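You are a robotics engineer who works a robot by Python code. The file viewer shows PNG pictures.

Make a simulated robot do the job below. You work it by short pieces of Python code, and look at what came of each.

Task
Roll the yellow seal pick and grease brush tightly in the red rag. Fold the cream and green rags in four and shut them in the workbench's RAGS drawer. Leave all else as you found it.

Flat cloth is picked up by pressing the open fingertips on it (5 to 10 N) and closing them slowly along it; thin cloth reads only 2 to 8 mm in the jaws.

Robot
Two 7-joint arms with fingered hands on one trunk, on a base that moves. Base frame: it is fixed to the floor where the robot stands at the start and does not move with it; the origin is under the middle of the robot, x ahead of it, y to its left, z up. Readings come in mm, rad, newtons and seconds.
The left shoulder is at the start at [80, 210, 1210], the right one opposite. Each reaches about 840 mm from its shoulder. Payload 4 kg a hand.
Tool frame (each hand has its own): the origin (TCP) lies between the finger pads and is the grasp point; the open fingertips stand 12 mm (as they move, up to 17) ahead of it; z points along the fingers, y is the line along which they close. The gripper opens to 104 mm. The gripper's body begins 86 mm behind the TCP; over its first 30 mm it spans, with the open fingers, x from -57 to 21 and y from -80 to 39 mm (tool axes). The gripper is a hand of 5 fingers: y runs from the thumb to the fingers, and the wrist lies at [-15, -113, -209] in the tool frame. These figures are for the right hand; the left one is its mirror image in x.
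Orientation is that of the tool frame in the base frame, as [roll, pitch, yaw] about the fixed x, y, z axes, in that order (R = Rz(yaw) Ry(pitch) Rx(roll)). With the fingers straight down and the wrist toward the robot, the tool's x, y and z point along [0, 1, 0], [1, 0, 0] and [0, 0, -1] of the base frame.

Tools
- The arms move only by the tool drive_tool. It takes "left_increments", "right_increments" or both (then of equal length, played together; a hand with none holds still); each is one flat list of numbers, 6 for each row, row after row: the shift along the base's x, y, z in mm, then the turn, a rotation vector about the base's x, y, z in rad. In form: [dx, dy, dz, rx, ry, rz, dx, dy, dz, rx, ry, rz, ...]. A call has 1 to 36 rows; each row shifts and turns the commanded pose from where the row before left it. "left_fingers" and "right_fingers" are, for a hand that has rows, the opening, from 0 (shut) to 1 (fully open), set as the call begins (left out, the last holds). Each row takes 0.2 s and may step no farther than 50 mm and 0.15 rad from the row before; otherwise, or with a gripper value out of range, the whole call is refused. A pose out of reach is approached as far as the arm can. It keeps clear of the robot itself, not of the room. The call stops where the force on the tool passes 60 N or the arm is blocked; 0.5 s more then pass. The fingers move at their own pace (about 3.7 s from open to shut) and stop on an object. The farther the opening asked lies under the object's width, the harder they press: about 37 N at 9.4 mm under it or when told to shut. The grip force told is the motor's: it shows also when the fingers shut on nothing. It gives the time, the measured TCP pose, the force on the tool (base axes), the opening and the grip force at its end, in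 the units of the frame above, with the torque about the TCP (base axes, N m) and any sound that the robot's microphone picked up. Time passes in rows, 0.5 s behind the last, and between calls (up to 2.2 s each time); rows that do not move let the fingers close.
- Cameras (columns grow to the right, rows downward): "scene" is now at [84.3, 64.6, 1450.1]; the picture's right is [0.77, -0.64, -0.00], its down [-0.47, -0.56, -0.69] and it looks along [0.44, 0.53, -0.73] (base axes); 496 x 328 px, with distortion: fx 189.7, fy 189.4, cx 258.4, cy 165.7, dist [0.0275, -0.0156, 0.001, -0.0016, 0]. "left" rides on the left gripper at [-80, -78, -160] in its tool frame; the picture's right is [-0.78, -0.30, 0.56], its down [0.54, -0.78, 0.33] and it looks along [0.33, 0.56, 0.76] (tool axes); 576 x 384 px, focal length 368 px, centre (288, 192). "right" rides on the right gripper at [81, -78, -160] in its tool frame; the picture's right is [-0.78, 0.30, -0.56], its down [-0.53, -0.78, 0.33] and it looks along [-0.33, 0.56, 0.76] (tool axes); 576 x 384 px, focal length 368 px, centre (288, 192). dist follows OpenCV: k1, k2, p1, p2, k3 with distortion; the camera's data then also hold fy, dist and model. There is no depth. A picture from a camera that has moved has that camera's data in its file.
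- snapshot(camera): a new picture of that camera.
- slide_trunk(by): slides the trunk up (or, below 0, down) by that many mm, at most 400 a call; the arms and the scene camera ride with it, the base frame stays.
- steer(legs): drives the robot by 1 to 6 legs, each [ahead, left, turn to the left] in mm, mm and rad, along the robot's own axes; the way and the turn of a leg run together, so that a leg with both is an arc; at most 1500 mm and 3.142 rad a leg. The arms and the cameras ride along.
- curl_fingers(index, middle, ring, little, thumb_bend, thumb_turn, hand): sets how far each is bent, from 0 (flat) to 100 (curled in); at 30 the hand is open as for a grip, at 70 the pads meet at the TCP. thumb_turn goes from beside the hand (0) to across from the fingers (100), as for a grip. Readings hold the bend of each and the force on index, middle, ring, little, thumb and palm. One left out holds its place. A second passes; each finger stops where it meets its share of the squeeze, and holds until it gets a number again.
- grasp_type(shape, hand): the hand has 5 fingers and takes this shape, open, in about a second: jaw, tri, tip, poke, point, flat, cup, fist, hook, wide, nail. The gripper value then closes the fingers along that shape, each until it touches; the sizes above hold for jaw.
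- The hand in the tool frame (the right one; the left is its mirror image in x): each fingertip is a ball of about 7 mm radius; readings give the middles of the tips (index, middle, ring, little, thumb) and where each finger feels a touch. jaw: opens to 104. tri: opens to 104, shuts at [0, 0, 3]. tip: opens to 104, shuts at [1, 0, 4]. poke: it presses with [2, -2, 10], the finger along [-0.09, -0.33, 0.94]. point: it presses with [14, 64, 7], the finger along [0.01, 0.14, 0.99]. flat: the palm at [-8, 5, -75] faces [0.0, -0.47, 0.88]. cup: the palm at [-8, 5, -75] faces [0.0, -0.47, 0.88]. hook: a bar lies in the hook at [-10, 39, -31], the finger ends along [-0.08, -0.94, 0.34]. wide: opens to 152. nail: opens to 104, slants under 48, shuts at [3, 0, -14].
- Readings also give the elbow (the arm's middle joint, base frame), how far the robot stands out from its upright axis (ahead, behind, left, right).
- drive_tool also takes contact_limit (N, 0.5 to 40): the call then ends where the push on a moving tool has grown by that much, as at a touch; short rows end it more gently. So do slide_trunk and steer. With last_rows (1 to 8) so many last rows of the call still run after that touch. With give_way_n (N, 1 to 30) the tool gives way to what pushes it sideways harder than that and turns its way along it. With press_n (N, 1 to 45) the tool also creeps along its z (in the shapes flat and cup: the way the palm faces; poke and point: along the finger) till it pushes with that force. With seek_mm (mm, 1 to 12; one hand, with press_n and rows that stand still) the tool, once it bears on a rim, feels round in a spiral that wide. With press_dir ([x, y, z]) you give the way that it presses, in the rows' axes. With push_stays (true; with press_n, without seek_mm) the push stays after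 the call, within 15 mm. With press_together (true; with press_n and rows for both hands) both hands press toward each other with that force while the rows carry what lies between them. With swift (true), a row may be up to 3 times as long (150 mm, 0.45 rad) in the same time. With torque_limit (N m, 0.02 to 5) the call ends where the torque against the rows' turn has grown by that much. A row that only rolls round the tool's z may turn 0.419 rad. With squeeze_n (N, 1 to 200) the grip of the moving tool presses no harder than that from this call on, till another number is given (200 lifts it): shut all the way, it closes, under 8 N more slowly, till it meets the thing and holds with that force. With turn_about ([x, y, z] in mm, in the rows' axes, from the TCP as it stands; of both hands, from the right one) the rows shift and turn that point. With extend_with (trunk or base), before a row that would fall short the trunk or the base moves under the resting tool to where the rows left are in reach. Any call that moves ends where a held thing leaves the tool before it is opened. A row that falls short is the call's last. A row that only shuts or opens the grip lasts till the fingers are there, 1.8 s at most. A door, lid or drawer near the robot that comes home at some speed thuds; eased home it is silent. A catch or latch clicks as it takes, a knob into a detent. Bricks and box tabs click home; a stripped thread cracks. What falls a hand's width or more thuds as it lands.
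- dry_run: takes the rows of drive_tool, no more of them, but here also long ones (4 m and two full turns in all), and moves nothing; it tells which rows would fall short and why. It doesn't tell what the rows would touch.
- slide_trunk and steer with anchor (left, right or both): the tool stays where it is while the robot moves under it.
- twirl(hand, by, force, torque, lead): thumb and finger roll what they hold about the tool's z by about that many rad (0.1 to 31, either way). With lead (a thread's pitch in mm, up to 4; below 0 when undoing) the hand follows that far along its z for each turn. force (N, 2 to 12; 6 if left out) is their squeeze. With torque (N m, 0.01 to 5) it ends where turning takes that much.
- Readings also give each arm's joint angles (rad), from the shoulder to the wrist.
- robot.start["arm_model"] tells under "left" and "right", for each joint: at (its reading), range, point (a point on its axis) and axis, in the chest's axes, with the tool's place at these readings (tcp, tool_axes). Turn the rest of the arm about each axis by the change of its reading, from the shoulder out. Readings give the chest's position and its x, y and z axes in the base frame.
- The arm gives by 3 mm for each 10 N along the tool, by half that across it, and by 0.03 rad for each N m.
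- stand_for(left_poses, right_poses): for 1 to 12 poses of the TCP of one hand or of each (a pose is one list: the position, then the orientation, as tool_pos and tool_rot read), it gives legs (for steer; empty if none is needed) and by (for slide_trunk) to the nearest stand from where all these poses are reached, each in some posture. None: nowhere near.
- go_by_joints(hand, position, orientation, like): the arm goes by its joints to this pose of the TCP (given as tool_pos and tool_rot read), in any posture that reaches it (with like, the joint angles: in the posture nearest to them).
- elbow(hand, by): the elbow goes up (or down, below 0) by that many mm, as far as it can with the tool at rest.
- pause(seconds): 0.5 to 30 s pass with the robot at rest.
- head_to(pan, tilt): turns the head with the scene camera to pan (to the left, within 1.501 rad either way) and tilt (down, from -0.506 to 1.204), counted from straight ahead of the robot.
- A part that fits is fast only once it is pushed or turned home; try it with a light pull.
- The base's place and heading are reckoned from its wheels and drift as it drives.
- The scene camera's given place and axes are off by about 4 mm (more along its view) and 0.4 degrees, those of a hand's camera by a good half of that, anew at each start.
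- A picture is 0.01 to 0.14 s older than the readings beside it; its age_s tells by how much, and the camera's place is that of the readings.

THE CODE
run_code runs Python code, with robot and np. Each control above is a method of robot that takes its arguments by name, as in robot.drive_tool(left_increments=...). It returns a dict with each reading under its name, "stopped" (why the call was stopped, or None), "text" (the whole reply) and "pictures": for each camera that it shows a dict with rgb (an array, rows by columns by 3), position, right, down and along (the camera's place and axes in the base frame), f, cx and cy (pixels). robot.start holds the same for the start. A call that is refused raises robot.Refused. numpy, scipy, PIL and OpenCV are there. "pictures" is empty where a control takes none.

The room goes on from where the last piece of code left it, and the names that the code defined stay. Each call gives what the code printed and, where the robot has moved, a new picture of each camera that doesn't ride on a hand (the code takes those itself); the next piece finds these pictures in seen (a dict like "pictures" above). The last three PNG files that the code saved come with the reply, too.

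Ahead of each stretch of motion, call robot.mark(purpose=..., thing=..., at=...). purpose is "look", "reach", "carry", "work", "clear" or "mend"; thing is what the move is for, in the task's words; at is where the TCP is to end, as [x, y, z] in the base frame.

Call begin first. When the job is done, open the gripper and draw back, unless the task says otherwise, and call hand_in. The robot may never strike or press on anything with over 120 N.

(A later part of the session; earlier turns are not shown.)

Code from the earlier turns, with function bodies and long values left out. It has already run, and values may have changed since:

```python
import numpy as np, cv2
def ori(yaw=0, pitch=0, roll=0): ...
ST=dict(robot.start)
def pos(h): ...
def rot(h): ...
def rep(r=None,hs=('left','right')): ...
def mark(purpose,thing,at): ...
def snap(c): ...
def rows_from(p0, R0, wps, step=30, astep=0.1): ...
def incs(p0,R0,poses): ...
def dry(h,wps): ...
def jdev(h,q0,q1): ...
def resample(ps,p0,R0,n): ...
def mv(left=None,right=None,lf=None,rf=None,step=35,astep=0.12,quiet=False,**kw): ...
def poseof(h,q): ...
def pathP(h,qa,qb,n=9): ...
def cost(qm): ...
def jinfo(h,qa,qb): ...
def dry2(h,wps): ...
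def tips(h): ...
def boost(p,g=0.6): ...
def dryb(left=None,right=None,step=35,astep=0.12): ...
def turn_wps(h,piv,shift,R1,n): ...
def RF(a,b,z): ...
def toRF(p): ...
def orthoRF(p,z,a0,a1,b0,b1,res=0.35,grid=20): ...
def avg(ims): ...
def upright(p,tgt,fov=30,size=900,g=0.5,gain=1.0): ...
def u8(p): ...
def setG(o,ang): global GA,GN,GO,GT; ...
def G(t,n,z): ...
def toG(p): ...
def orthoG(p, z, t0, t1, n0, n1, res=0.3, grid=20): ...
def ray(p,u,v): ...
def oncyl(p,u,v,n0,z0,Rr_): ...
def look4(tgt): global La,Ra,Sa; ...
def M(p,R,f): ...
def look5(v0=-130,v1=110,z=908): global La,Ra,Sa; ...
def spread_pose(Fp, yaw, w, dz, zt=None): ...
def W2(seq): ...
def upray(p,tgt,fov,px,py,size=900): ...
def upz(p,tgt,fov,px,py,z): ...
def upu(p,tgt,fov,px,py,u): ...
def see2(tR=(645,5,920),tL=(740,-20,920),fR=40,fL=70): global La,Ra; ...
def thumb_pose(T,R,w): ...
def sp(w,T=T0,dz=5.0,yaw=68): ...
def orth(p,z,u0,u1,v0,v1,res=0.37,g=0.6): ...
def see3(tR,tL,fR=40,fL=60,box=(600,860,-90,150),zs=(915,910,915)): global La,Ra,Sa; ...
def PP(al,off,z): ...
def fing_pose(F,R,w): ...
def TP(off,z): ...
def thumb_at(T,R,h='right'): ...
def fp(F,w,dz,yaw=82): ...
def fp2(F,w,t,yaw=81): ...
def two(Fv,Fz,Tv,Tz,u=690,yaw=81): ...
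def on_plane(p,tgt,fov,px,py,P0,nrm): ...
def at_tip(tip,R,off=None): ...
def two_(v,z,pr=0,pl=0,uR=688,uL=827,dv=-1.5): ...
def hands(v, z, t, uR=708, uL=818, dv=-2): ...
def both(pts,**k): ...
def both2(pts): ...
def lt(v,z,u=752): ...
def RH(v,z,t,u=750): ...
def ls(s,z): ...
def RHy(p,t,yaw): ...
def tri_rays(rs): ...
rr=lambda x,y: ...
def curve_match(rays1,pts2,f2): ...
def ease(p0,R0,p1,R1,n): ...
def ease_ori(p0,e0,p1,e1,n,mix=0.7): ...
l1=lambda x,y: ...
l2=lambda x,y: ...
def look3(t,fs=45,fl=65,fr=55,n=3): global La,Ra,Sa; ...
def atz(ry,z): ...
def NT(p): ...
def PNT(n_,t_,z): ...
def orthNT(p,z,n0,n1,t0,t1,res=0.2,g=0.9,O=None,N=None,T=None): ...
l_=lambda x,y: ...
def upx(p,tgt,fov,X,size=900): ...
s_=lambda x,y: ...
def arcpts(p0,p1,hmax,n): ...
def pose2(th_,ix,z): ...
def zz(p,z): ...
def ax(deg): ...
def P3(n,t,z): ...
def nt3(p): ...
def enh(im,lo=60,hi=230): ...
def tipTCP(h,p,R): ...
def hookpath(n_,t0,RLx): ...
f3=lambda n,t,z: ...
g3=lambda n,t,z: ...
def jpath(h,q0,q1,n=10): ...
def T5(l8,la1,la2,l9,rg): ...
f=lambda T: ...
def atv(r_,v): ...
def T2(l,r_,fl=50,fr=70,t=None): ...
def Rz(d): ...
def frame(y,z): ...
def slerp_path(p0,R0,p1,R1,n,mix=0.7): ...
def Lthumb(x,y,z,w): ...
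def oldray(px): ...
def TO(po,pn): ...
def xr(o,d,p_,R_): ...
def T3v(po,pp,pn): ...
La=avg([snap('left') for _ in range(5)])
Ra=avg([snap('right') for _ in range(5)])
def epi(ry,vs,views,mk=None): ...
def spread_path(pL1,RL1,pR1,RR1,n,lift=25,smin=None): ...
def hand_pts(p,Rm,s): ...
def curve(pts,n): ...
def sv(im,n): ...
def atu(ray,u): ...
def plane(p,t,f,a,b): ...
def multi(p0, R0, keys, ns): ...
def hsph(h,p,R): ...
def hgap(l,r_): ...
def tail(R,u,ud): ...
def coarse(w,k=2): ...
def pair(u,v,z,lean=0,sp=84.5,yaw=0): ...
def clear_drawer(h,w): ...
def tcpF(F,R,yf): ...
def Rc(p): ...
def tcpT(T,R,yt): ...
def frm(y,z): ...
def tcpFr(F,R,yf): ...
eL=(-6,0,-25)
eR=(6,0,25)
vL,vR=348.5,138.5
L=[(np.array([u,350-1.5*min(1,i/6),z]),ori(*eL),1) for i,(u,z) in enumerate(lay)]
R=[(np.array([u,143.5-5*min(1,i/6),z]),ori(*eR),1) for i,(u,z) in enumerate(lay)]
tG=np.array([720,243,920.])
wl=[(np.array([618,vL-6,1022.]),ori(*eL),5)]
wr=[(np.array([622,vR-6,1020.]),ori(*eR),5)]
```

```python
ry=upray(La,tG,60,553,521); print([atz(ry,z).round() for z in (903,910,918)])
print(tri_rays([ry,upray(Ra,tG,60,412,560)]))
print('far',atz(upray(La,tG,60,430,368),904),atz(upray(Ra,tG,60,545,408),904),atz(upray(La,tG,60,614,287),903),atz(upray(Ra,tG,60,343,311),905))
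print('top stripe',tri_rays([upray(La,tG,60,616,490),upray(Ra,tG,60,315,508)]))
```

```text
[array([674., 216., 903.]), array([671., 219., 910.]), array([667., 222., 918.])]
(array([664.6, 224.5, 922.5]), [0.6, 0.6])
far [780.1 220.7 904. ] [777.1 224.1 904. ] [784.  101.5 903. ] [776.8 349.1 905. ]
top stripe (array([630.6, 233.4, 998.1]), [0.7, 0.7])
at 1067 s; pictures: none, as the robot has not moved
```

```python
back=curve([(620,1021),(660,1019),(700,1004),(737,973),(761,927)],17)
L2=[];R2=[]
for i,(u,z) in enumerate(back):
    s=(i+1)/17; sv_=min(1,1.6*s)
    L2.append((np.array([u,342.5-11*sv_,z]),ori(eL[0],-15*s,eL[2]),1))
    R2.append((np.array([u+3*s,132.5-11*sv_,z]),ori(eR[0],-15*s,eR[2]),1))
dryb(left=L2,right=R2)
mark('work','cream rag',R2[-1][0])
r=mv(left=L2,right=R2)
tG=np.array([725,225,912.])
look3(tG,26,65,65,3)
```

```text
17 ['every row is in reach']
left p [762.4 331.3 927.4] z [-0.3  -0.39 -0.87] y [ 0.95 -0.21 -0.23] F [-1.9  0.   1. ] w 0.0 gf 15.1 ff [0.0, 0.0, 0.1, 0.1, 0.0, 0.0] elb [ 460.  605. 1168.] q [ 0.52  1.04 -1.41  1.01  1.33 -0.9   0.34]
right p [764.  121.4 926.7] z [-0.3   0.38 -0.87] y [ 0.95  0.21 -0.23] F [ 0.4 -0.7  3.2] w 0.0 gf 14.8 ff [0.1, 0.1, 0.1, 0.0, 0.0, 0.0] elb [ 424.  -62. 1104.] q [ 0.45  0.8  -0.8   0.99  0.94 -1.18  0.1 ]
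  > left joints allow a turn about the tool's z of: [0.873, -1.571]
  > right joints allow a turn about the tool's z of: [1.571, -0.873]
at 1070 s; pictures: scene, a.png, b.png, c.png
```

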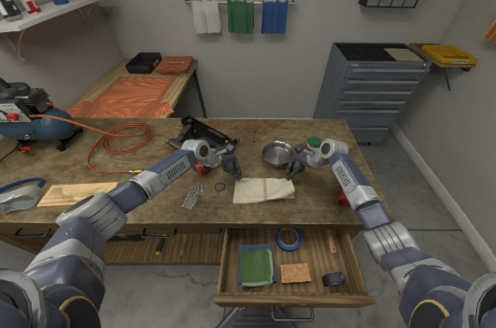

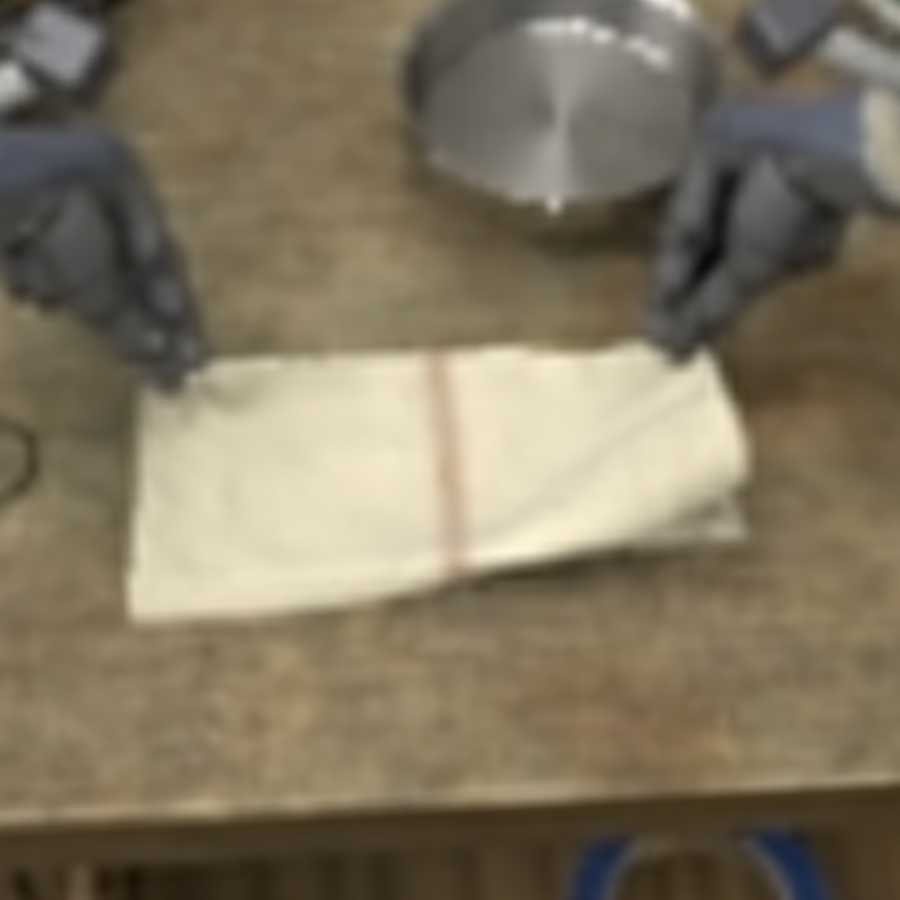

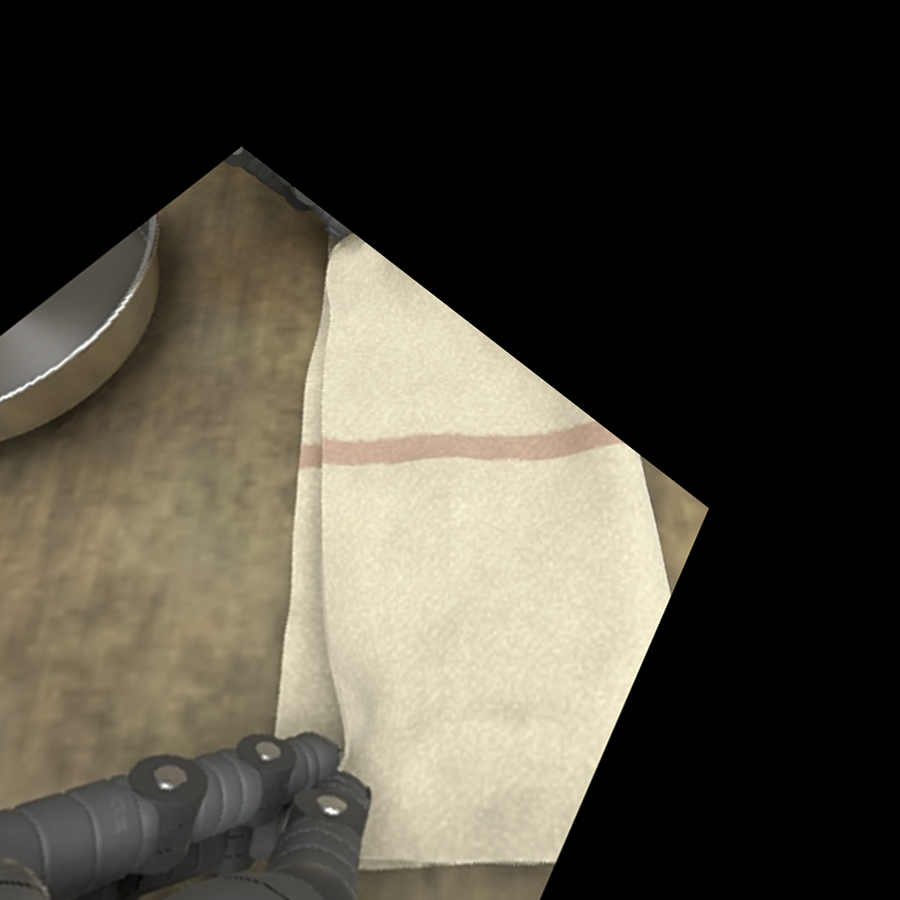

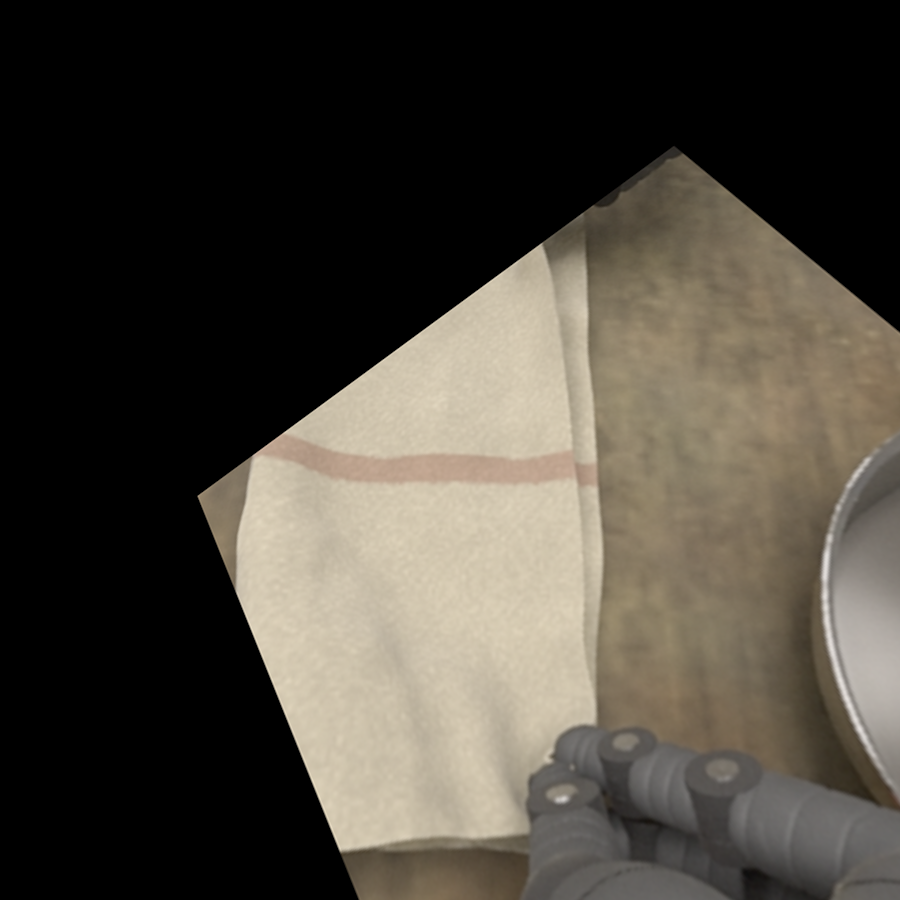

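```python
Sa=avg([snap('scene') for _ in range(8)])
sv(orth(Sa,908,620,810,80,380,0.33,1.5),'a.png')
sv(orth(Ra,908,620,810,80,380,0.33,1.1),'c.png')
sv(orth(La,908,620,810,80,380,0.33,1.3),'b.png')
```

```text
at 1070 s; pictures: a.png, c.png, b.png
```

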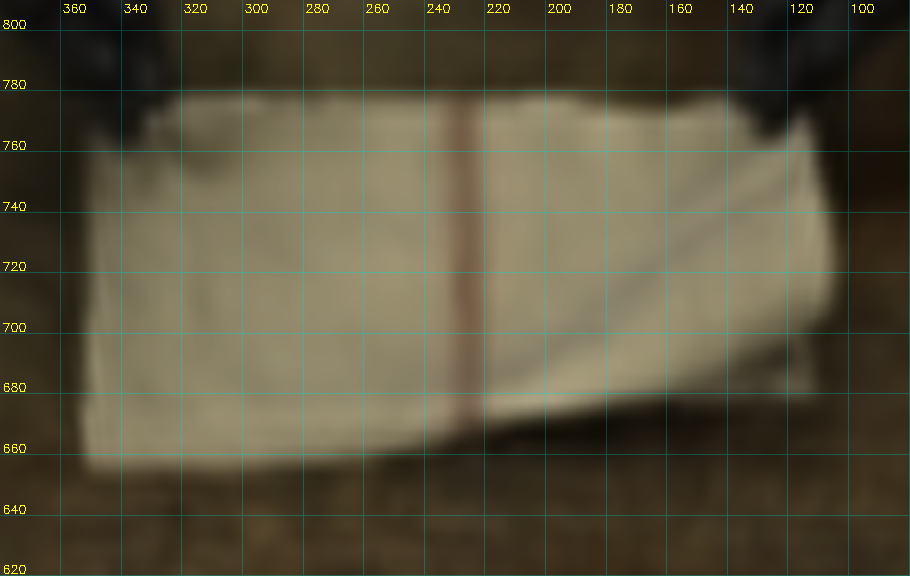

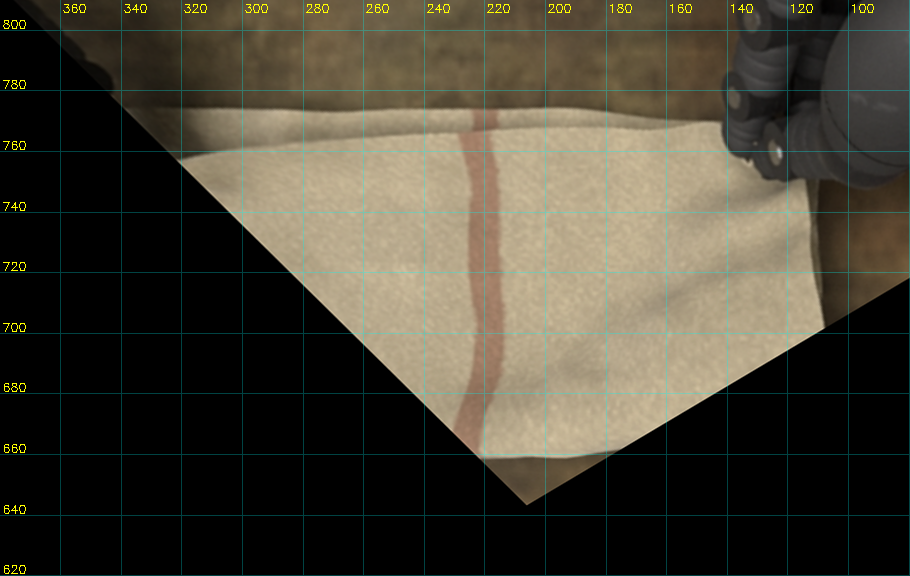

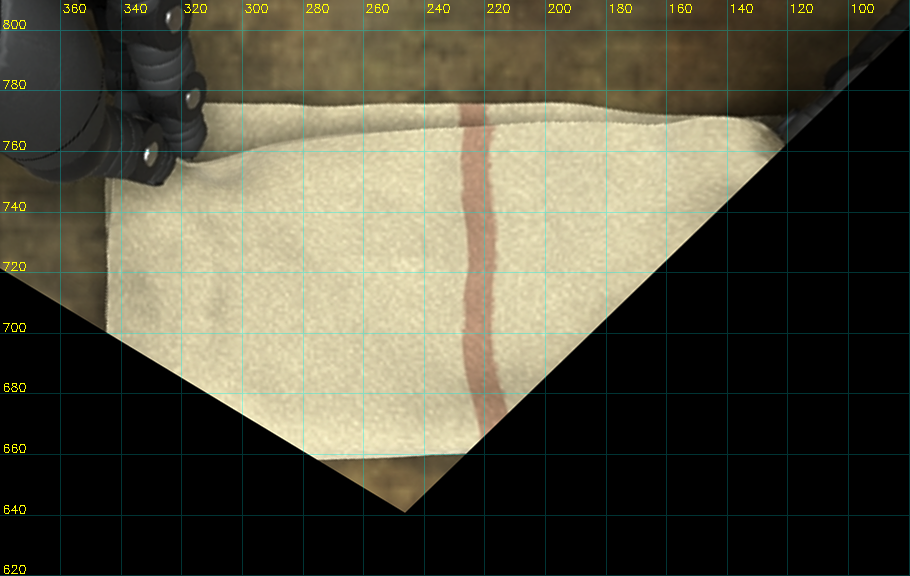

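```python
print(pos('left'),pos('right'))
import inspect
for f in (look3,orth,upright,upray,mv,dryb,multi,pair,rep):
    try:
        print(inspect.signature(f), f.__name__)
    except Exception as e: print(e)
Sa=avg([snap('scene') for _ in range(4)])
La=avg([snap('left') for _ in range(3)])
Ra=avg([snap('right') for _ in range(3)])
sv(orth(Sa,903,580,860,40,420,0.5,1.0),'a.png')
sv(La['rgb'],'b.png')
sv(Ra['rgb'],'c.png')
```

```text
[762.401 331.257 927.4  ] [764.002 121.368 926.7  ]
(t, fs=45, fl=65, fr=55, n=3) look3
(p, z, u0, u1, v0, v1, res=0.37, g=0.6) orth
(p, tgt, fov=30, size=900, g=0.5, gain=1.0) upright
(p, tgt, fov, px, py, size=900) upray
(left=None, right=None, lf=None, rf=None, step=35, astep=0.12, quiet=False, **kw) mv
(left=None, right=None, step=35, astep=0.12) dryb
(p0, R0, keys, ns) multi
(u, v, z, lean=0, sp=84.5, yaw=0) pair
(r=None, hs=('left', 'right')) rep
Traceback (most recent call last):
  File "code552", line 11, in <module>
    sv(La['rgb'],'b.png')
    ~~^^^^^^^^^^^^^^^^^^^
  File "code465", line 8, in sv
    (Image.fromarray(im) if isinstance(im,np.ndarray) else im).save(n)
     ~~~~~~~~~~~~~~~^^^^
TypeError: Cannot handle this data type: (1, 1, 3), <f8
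at 1070 s; pictures: a.png
```

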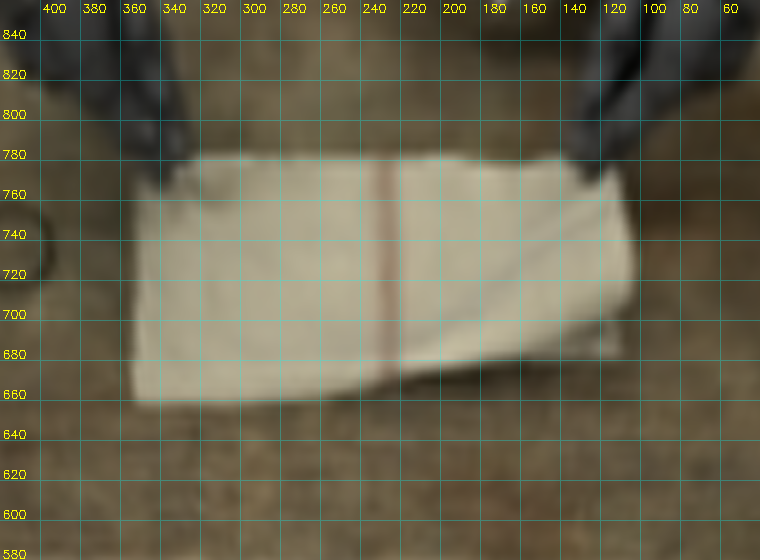

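```python
def u8(x): return np.clip(x,0,255).astype(np.uint8)
from PIL import Image
def big(p,s=2,g=0.7):
    im=(255*(np.clip(p['rgb'],0,255)/255.)**g).astype(np.uint8)
    return Image.fromarray(im).resize((im.shape[1]*s,im.shape[0]*s),Image.LANCZOS)
sv(big(La),'b.png'); sv(big(Ra),'c.png')
sv(upright(Sa,np.array([700,200,905.]),45),'a.png')
print(La['position'],Ra['position'],Sa['position'])
```

```text
[ 727.689  337.085 1119.9  ] [ 730.034  116.712 1118.9  ] [ 279.79   251.363 1560.   ]
at 1070 s; pictures: b.png, c.png, a.png
```

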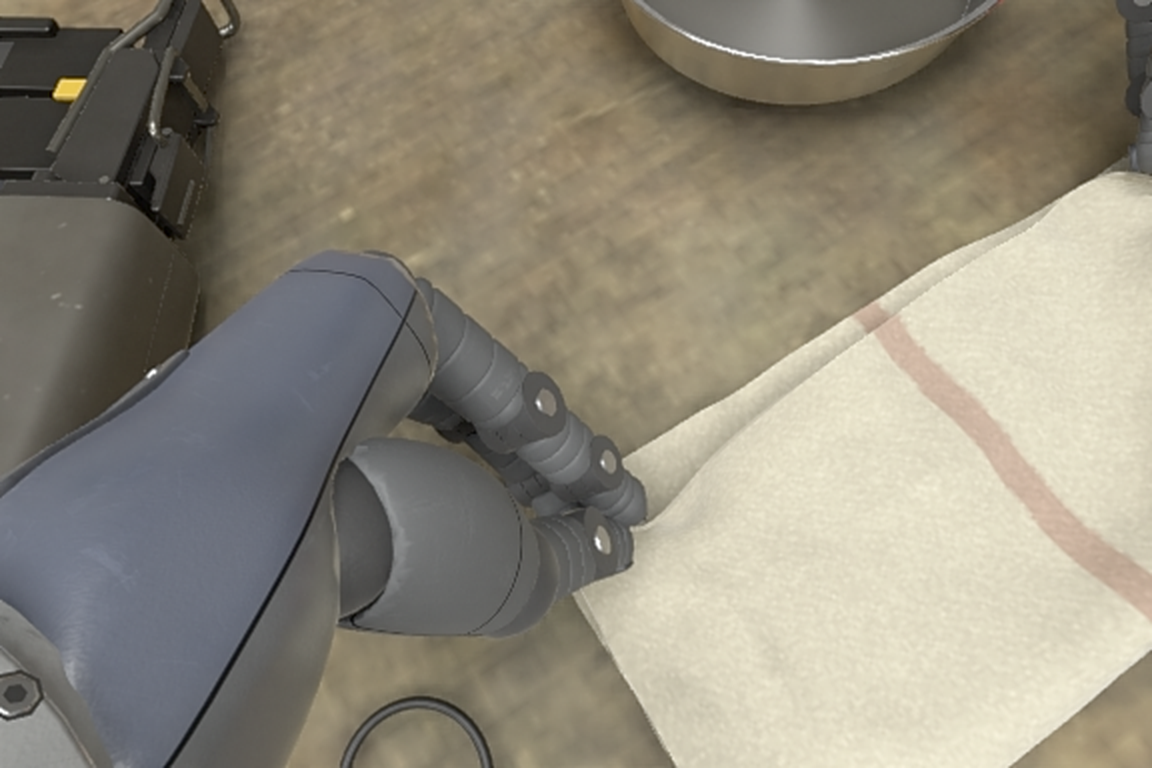

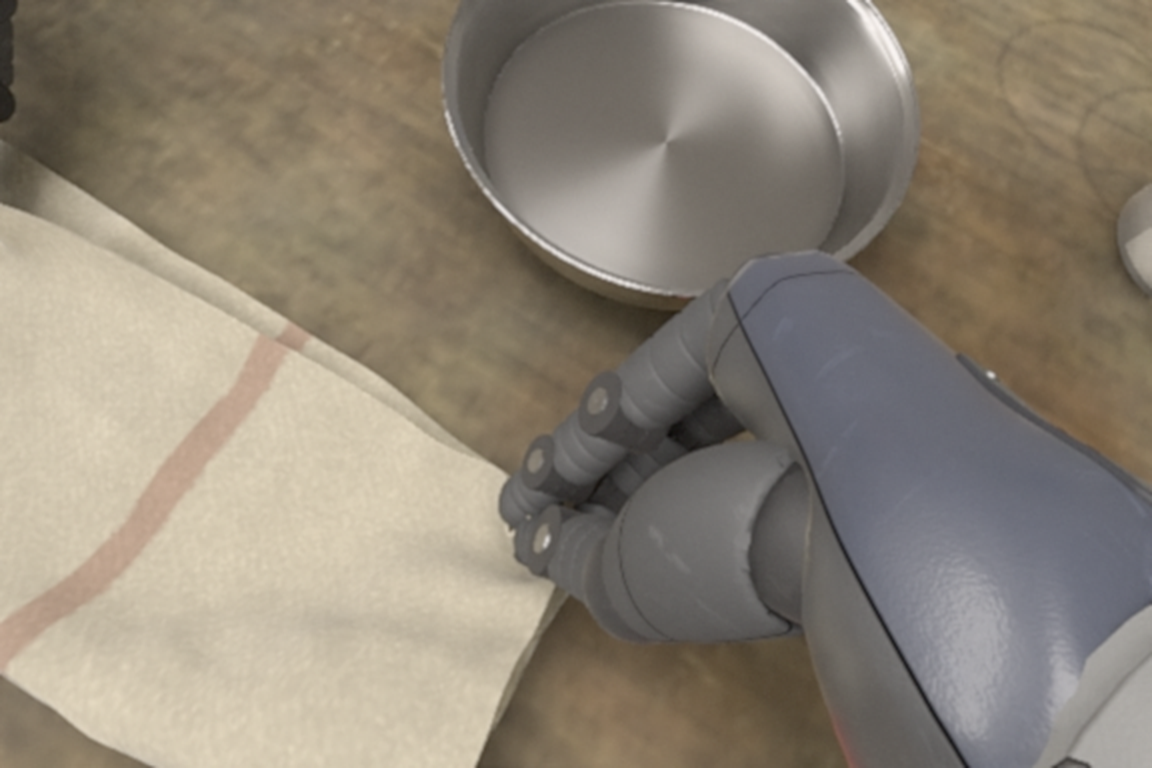

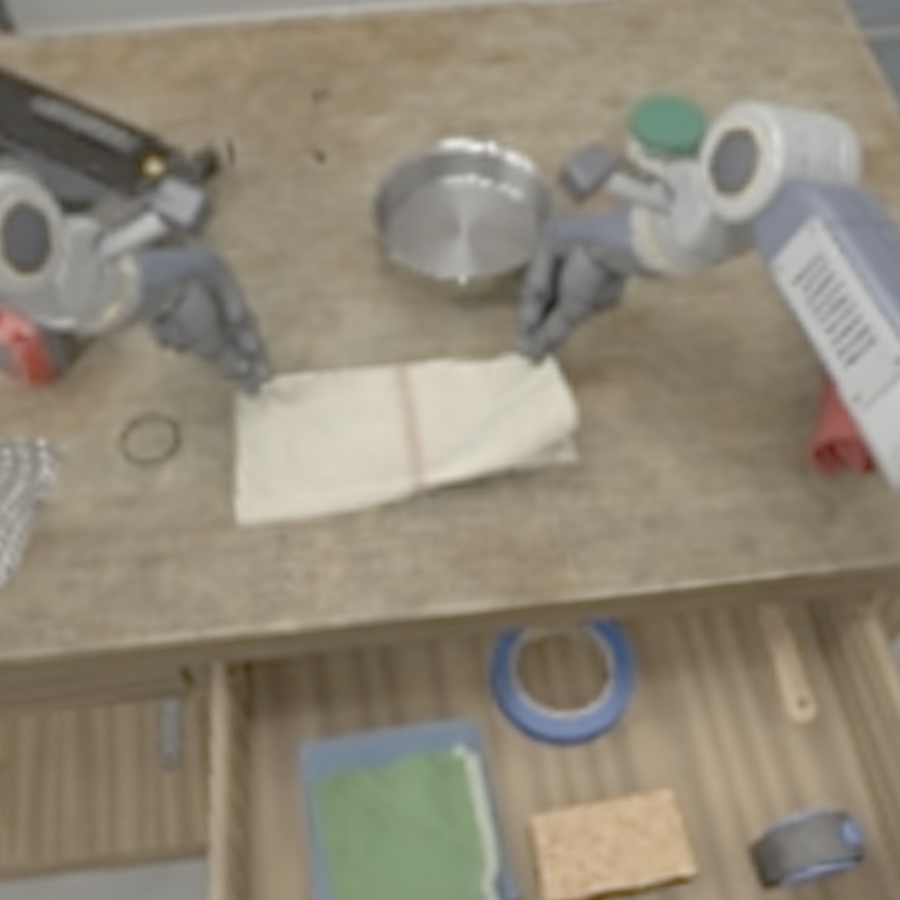

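```python
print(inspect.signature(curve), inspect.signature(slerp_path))
pL0,pR0=pos('left').copy(),pos('right').copy(); RL0,RR0=rot('left').copy(),rot('right').copy()
keys=[(745,953,3),(715,981,3),(675,1001,3),(640,998,3),(612,983,3)]
def fp(keys,vL=330,vR=122,pit=None):
    Lw=[];Rw=[]
    for i,(u,z,n) in enumerate(keys):
        p=-15 if pit is None else pit[i]
        Lw.append((np.array([u,vL,z],float),ori(-6,p,-25),n))
        Rw.append((np.array([u+1,vR,z],float),ori(6,p,25),n))
    return Lw,Rw
Lw,Rw=fp(keys,pit=[-13,-10,-5,0,5])
print(dryb(left=Lw,right=Rw))
print(tips('left').round(0)); print(tips('right').round(0))
print({k:v for k,v in ST.items() if 'open' in k or 'grip' in k} if isinstance(ST,dict) else type(ST))
```

```text
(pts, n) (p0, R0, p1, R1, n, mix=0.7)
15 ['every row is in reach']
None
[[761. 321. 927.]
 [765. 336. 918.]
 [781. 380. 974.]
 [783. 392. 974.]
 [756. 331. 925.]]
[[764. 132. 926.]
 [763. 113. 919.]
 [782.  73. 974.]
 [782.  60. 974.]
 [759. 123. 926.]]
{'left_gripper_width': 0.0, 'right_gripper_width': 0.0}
at 1070 s; pictures: scene
```

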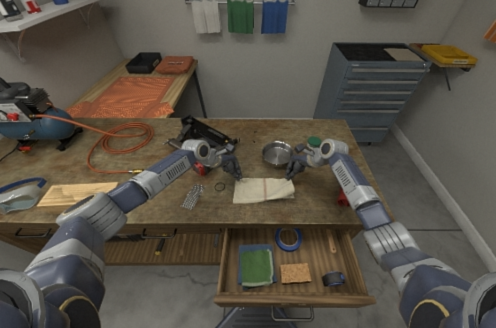

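```python
print(pos('left'),pos('right'))
mark('mend','cream rag',np.array([612,330,983.]))
r=mv(left=Lw,right=Rw)
rep(r)
Sa=avg([snap('scene') for _ in range(4)])
La=avg([snap('left') for _ in range(2)])
Ra=avg([snap('right') for _ in range(2)])
sv(upright(Sa,np.array([680,220,920.]),36),'a.png')
sv(big(La),'b.png'); sv(big(Ra),'c.png')
```

```text
[762.401 331.257 927.4  ] [764.002 121.368 926.7  ]
left p [612.3 330.2 982.6] z [ 0.03 -0.42 -0.91] y [ 1.   -0.07  0.07] F [0.2 1.9 1.1] w 0.0 gf 15.3 ff [0.0, 0.0, 0.1, 0.1, 0.1, 0.1] elb [ 307.  674. 1119.] q [ 1.2   0.81 -1.86  1.98  0.47 -0.88  1.02]
right p [613.4 122.1 983.1] z [ 0.04  0.42 -0.91] y [1.   0.07 0.07] F [ 0.3 -0.2  2. ] w 0.0 gf 15.1 ff [0.1, 0.1, 0.1, 0.1, 0.0, 0.0] elb [ 226.   43. 1022.] q [ 0.98  0.   -0.87  1.97  0.48 -1.3  -0.01]
  > left joints allow a turn about the tool's z of: [4.363, -2.094]
  > right joints allow a turn about the tool's z of: [1.396, -3.491]
left p [612.3 330.2 982.6] z [ 0.03 -0.42 -0.91] y [ 1.   -0.07  0.07] F [0.2 1.9 1.1] w 0.0 gf 15.3 ff [0.0, 0.0, 0.1, 0.1, 0.1, 0.1] elb [ 307.  674. 1119.] q [ 1.2   0.81 -1.86  1.98  0.47 -0.88  1.02]
right p [613.4 122.1 983.1] z [ 0.04  0.42 -0.91] y [1.   0.07 0.07] F [ 0.3 -0.2  2. ] w 0.0 gf 15.1 ff [0.1, 0.1, 0.1, 0.1, 0.0, 0.0] elb [ 226.   43. 1022.] q [ 0.98  0.   -0.87  1.97  0.48 -1.3  -0.01]
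at 1074 s; pictures: scene, a.png, b.png, c.png
```

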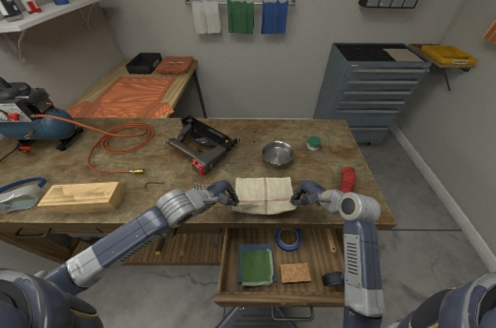

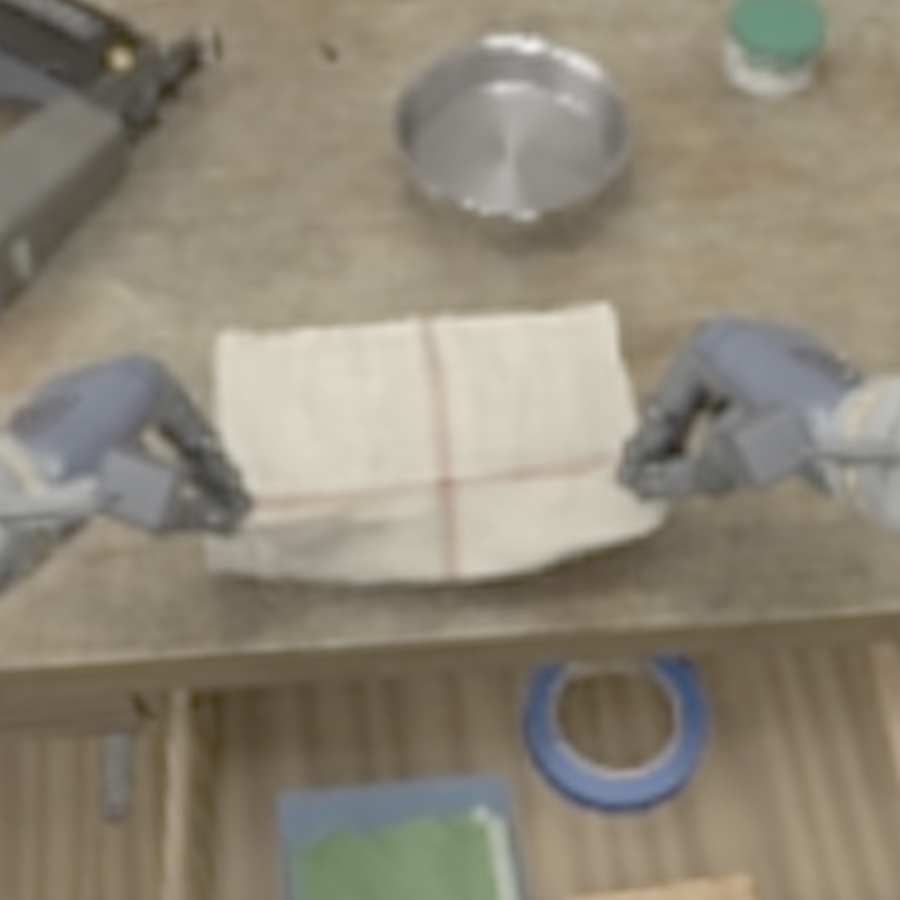

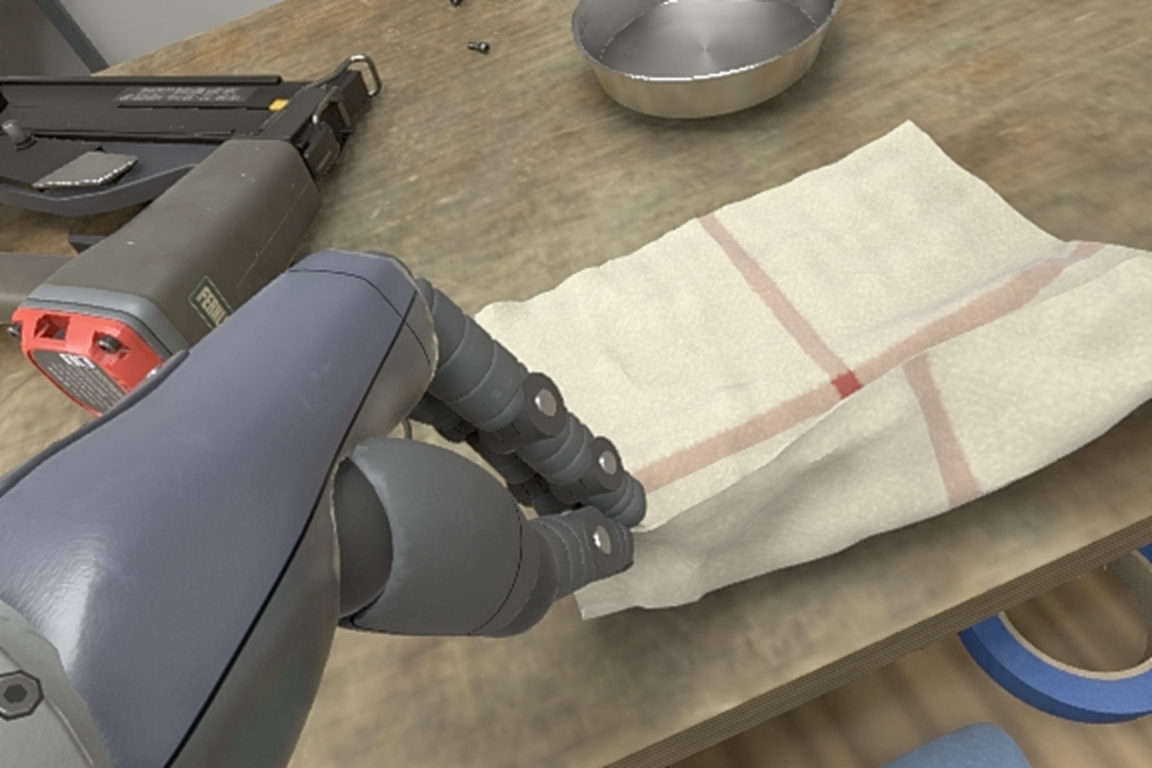

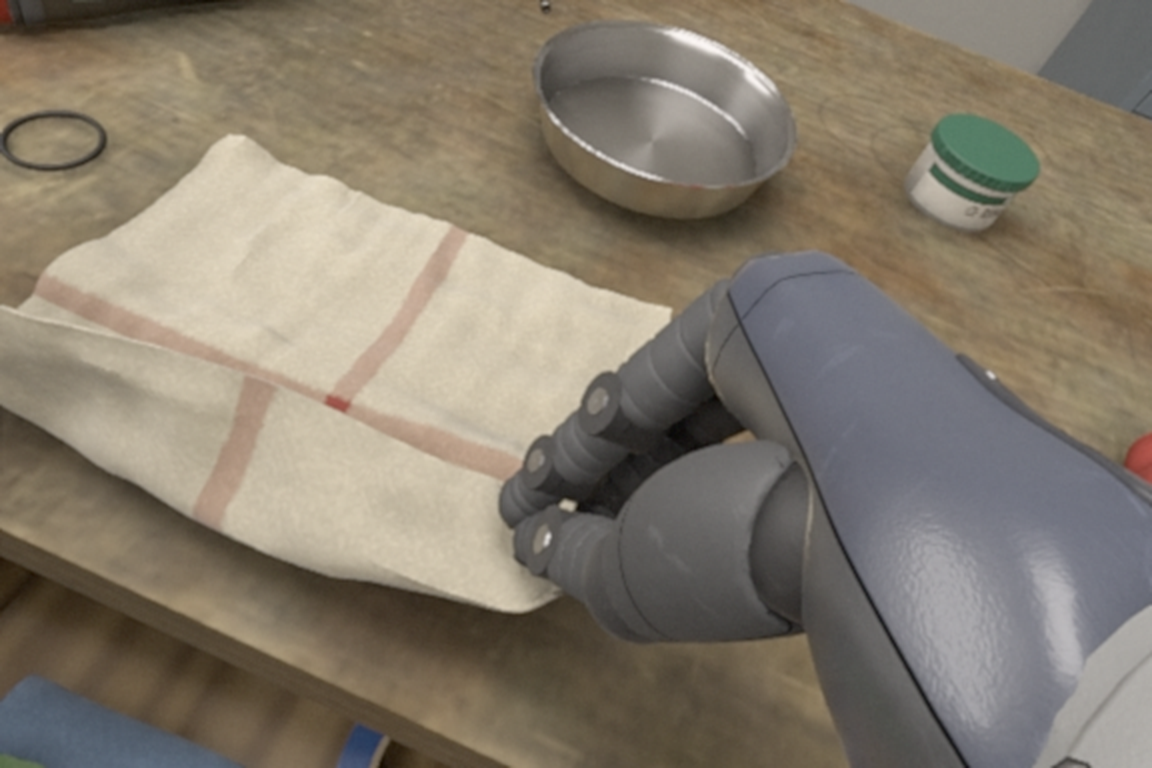

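```python
sv(orth(Sa,903,560,840,40,420,0.5,1.0),'a.png')
sv(orth(La,903,560,840,40,420,0.5,1.0),'b.png')
sv(orth(Ra,903,560,840,40,420,0.5,1.0),'c.png')
```

```text
Traceback (most recent call last):
  File "code556", line 1, in <module>
    sv(orth(Sa,903,560,840,40,420,0.5,1.0),'a.png')
       ~~~~^^^^^^^^^^^^^^^^^^^^^^^^^^^^^^^
  File "code138", line 4, in orth
    im=ortho(u8(p),z,u0,u1,v0,v1,res,None,20); return (255*(im/255.)**g).astype(np.uint8)
             ~~^^^
  File "code553", line 1, in u8
    def u8(x): return np.clip(x,0,255).astype(np.uint8)
                      ~~~~~~~^^^^^^^^^
TypeError: '>=' not supported between instances of 'dict' and 'int'
at 1074 s; pictures: none, as the robot has not moved
```

```python
def u8(p):
    q=dict(p); q['rgb']=np.clip(p['rgb'],0,255).astype(np.uint8); return q
sv(orth(Sa,903,560,840,40,420,0.5,1.0),'a.png')
sv(orth(La,903,560,840,40,420,0.5,1.0),'b.png')
sv(orth(Ra,903,560,840,40,420,0.5,1.0),'c.png')
```

```text
at 1074 s; pictures: a.png, b.png, c.png
```

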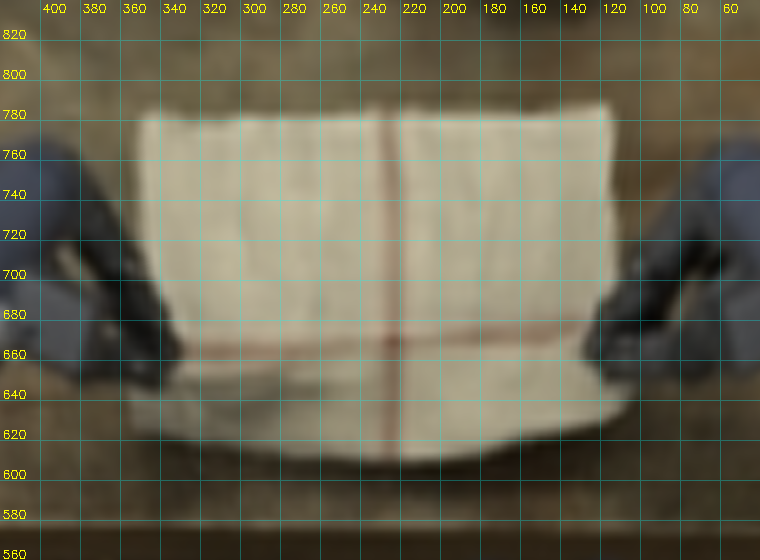

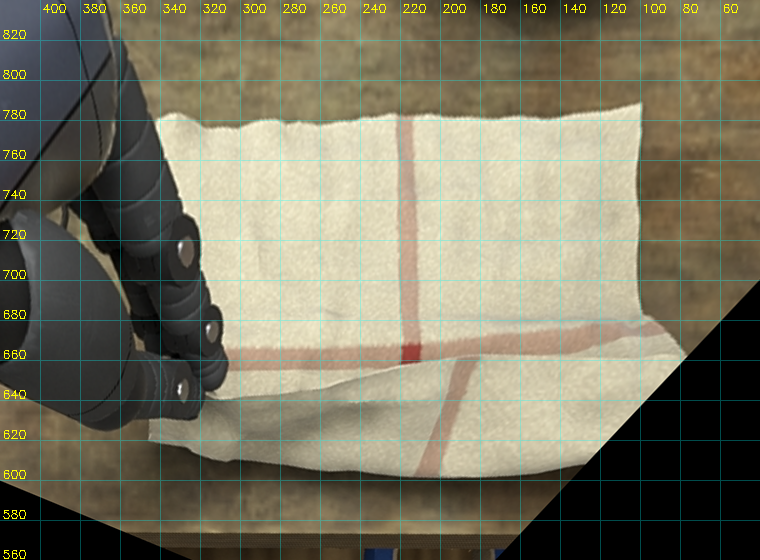

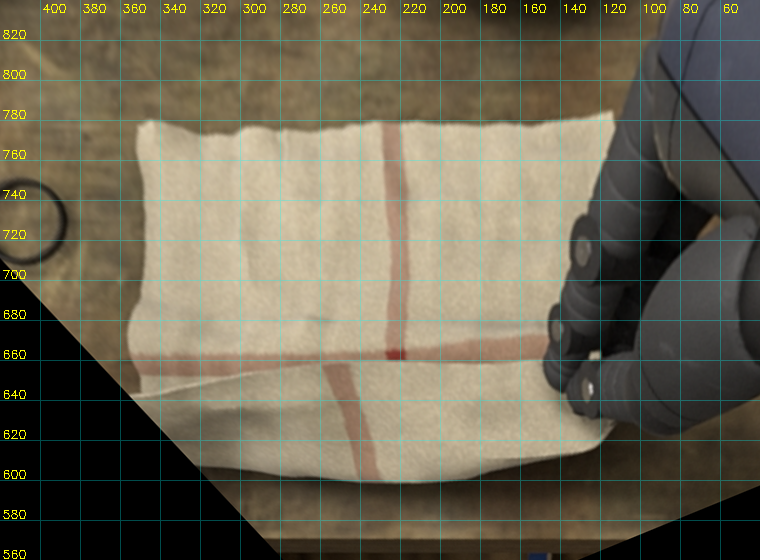

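```python
keys=[(645,978,3),(680,969,3),(715,953,3),(745,938,3),(764,928,3),(773,924,3)]
Lw,Rw=fp(keys,vL=332,vR=120,pit=[2,-3,-8,-12,-15,-15])
Rw=[(p+np.array([2.*min(1,i/4),0,0]),R,n) for i,(p,R,n) in enumerate(Rw)]
dryb(left=Lw,right=Rw)
mark('work','cream rag',np.array([773,332,924.]))
r=mv(left=Lw,right=Rw)
Sa=avg([snap('scene') for _ in range(4)])
La=avg([snap('left') for _ in range(2)])
Ra=avg([snap('right') for _ in range(2)])
sv(orth(Sa,905,580,860,40,420,0.5,1.0),'a.png')
sv(big(La),'b.png'); sv(big(Ra),'c.png')
```

```text
18 ['every row is in reach']
left p [773.  331.  924.1] z [-0.3  -0.38 -0.88] y [ 0.95 -0.21 -0.23] F [-2.3  2.  -1. ] w 0.0 gf 15.1 ff [0.0, 0.0, 0.1, 0.0, 0.0, 0.1] elb [ 471.  601. 1178.] q [ 0.48  1.08 -1.46  0.95  1.4  -0.86  0.33]
right p [775.8 119.  924.4] z [-0.29  0.39 -0.87] y [ 0.95  0.21 -0.23] F [-0.  -0.1  1. ] w 0.0 gf 14.9 ff [0.1, 0.0, 0.1, 0.0, 0.0, 0.1] elb [ 434.  -64. 1112.] q [ 0.44  0.84 -0.83  0.92  0.99 -1.14  0.08]
  > left joints allow a turn about the tool's z of: [0.873, -1.396]
  > right joints allow a turn about the tool's z of: [1.571, -0.698]
at 1078 s; pictures: scene, a.png, b.png, c.png
```

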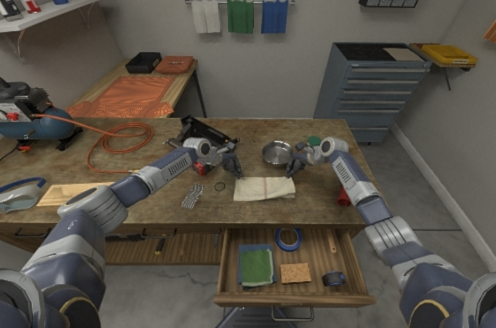

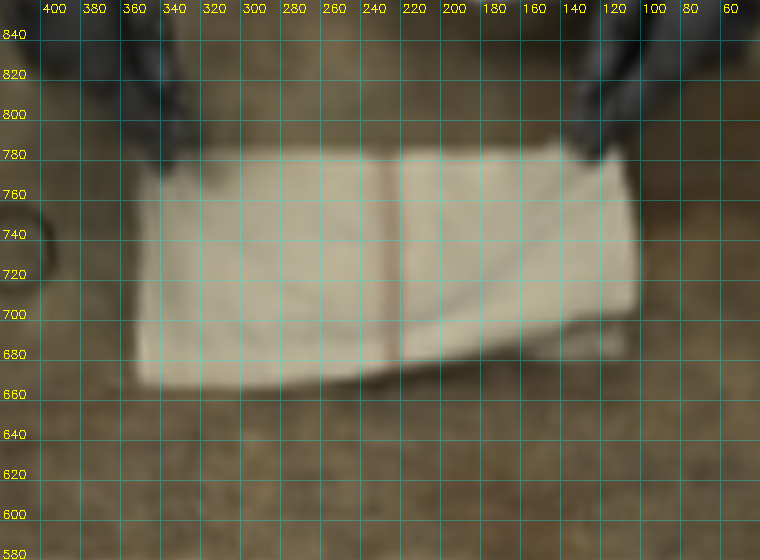

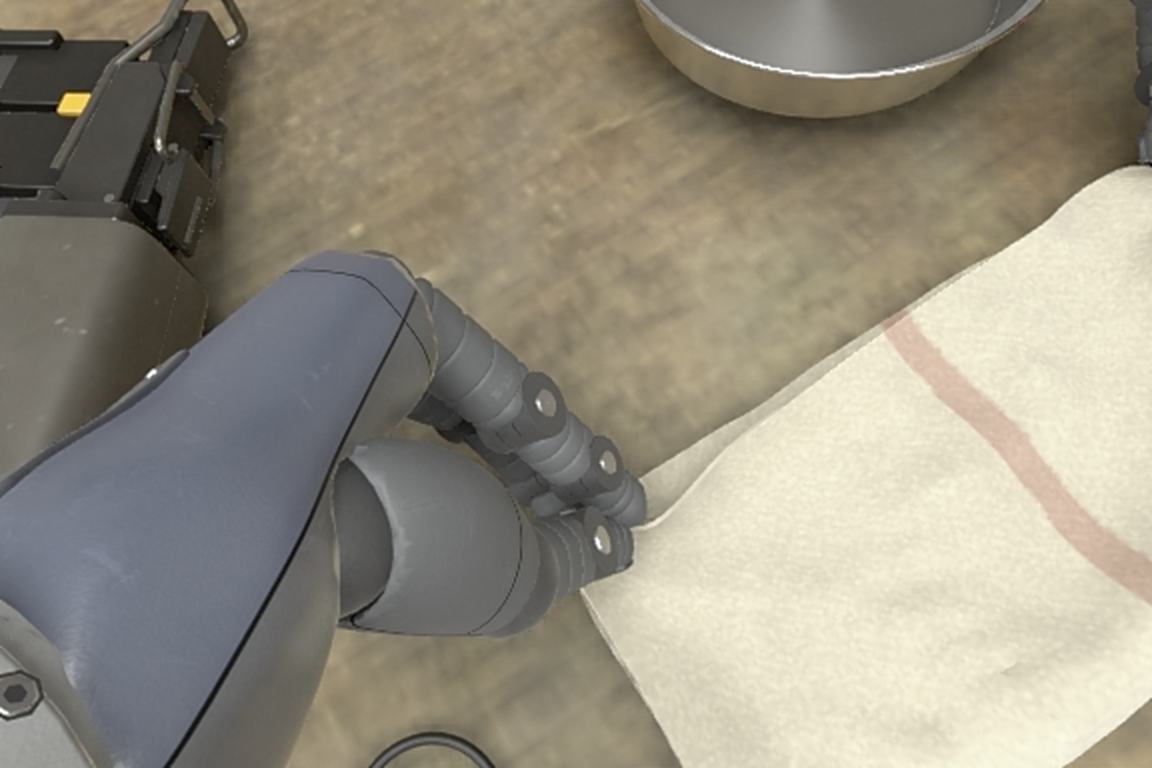

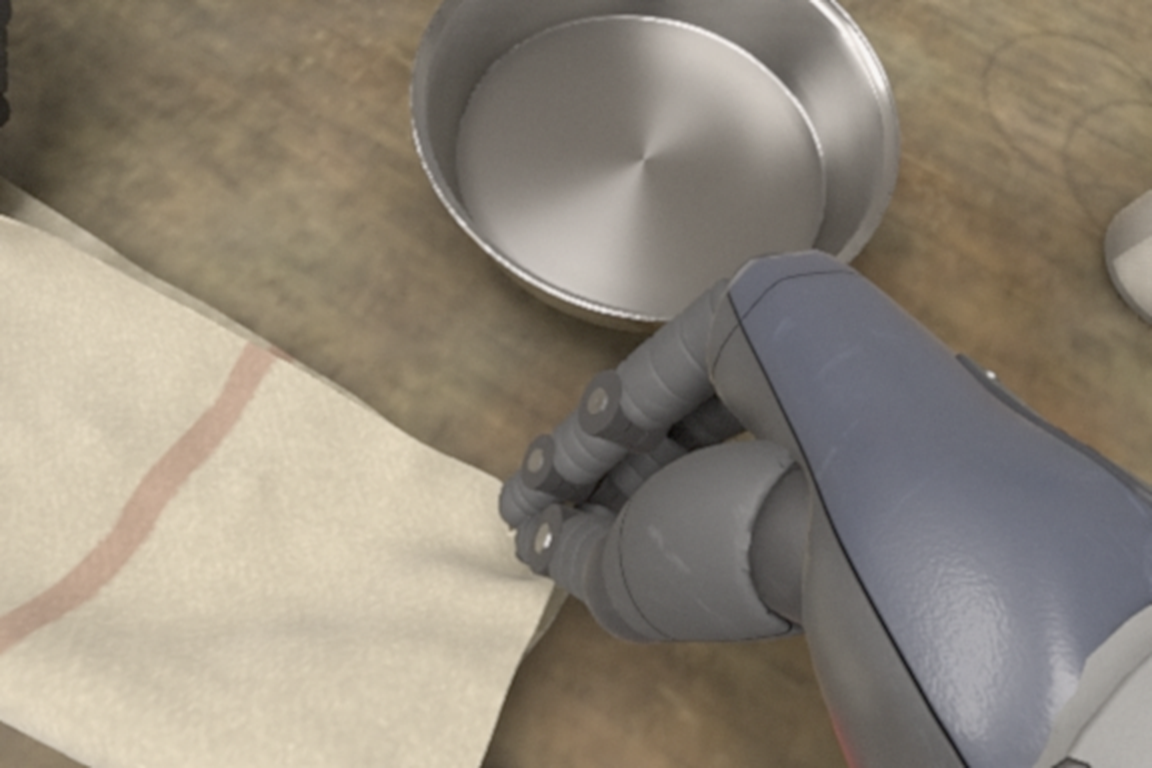

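```python
pL0,pR0=pos('left').copy(),pos('right').copy(); RL0,RR0=rot('left').copy(),rot('right').copy()
def up(p,d): return p+np.array(d,float)
Lw=[(up(pL0,[1,0,1]),RL0,2),(up(pL0,[1,0,6]),RL0,3),(up(pL0,[0,2,22]),RL0,2),(up(pL0,[-8,6,70]),RL0,3)]
Rw=[(up(pR0,[0,0,1]),RR0,2),(up(pR0,[0,0,6]),RR0,3),(up(pR0,[0,-2,22]),RR0,2),(up(pR0,[-8,-6,70]),RR0,3)]
mark('clear','cream rag',Lw[-1][0])
r=mv(left=Lw,right=Rw,lf=0.31,rf=0.31)
Sa=avg([snap('scene') for _ in range(4)])
La=avg([snap('left') for _ in range(2)])
Ra=avg([snap('right') for _ in range(2)])
sv(orth(Sa,905,580,860,40,420,0.5,1.0),'a.png')
sv(orth(La,905,580,860,40,420,0.5,1.0),'b.png')
sv(orth(Ra,905,580,860,40,420,0.5,1.0),'c.png')
```

```text
left p [764.9 337.2 994.6] z [-0.29 -0.38 -0.88] y [ 0.95 -0.21 -0.23] F [-1.7  0.7 -0.5] w 34.4 gf 0.1 ff [0.0, 0.0, 0.0, 0.0, 0.1, 0.0] elb [ 469.  626. 1208.] q [ 0.56  1.19 -1.44  1.12  1.4  -0.98  0.45]
right p [767.5 112.8 994.4] z [-0.29  0.39 -0.88] y [ 0.95  0.21 -0.22] F [1.4 0.4 0.4] w 34.2 gf 0.0 ff [0.0, 0.0, 0.1, 0.0, 0.0, 0.1] elb [ 436.  -79. 1124.] q [ 0.5   0.89 -0.8   1.1   0.98 -1.31  0.19]
  > left joints allow a turn about the tool's z of: [1.222, -1.745]
  > right joints allow a turn about the tool's z of: [1.745, -1.047]
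at 1081 s; pictures: scene, a.png, b.png, c.png
```

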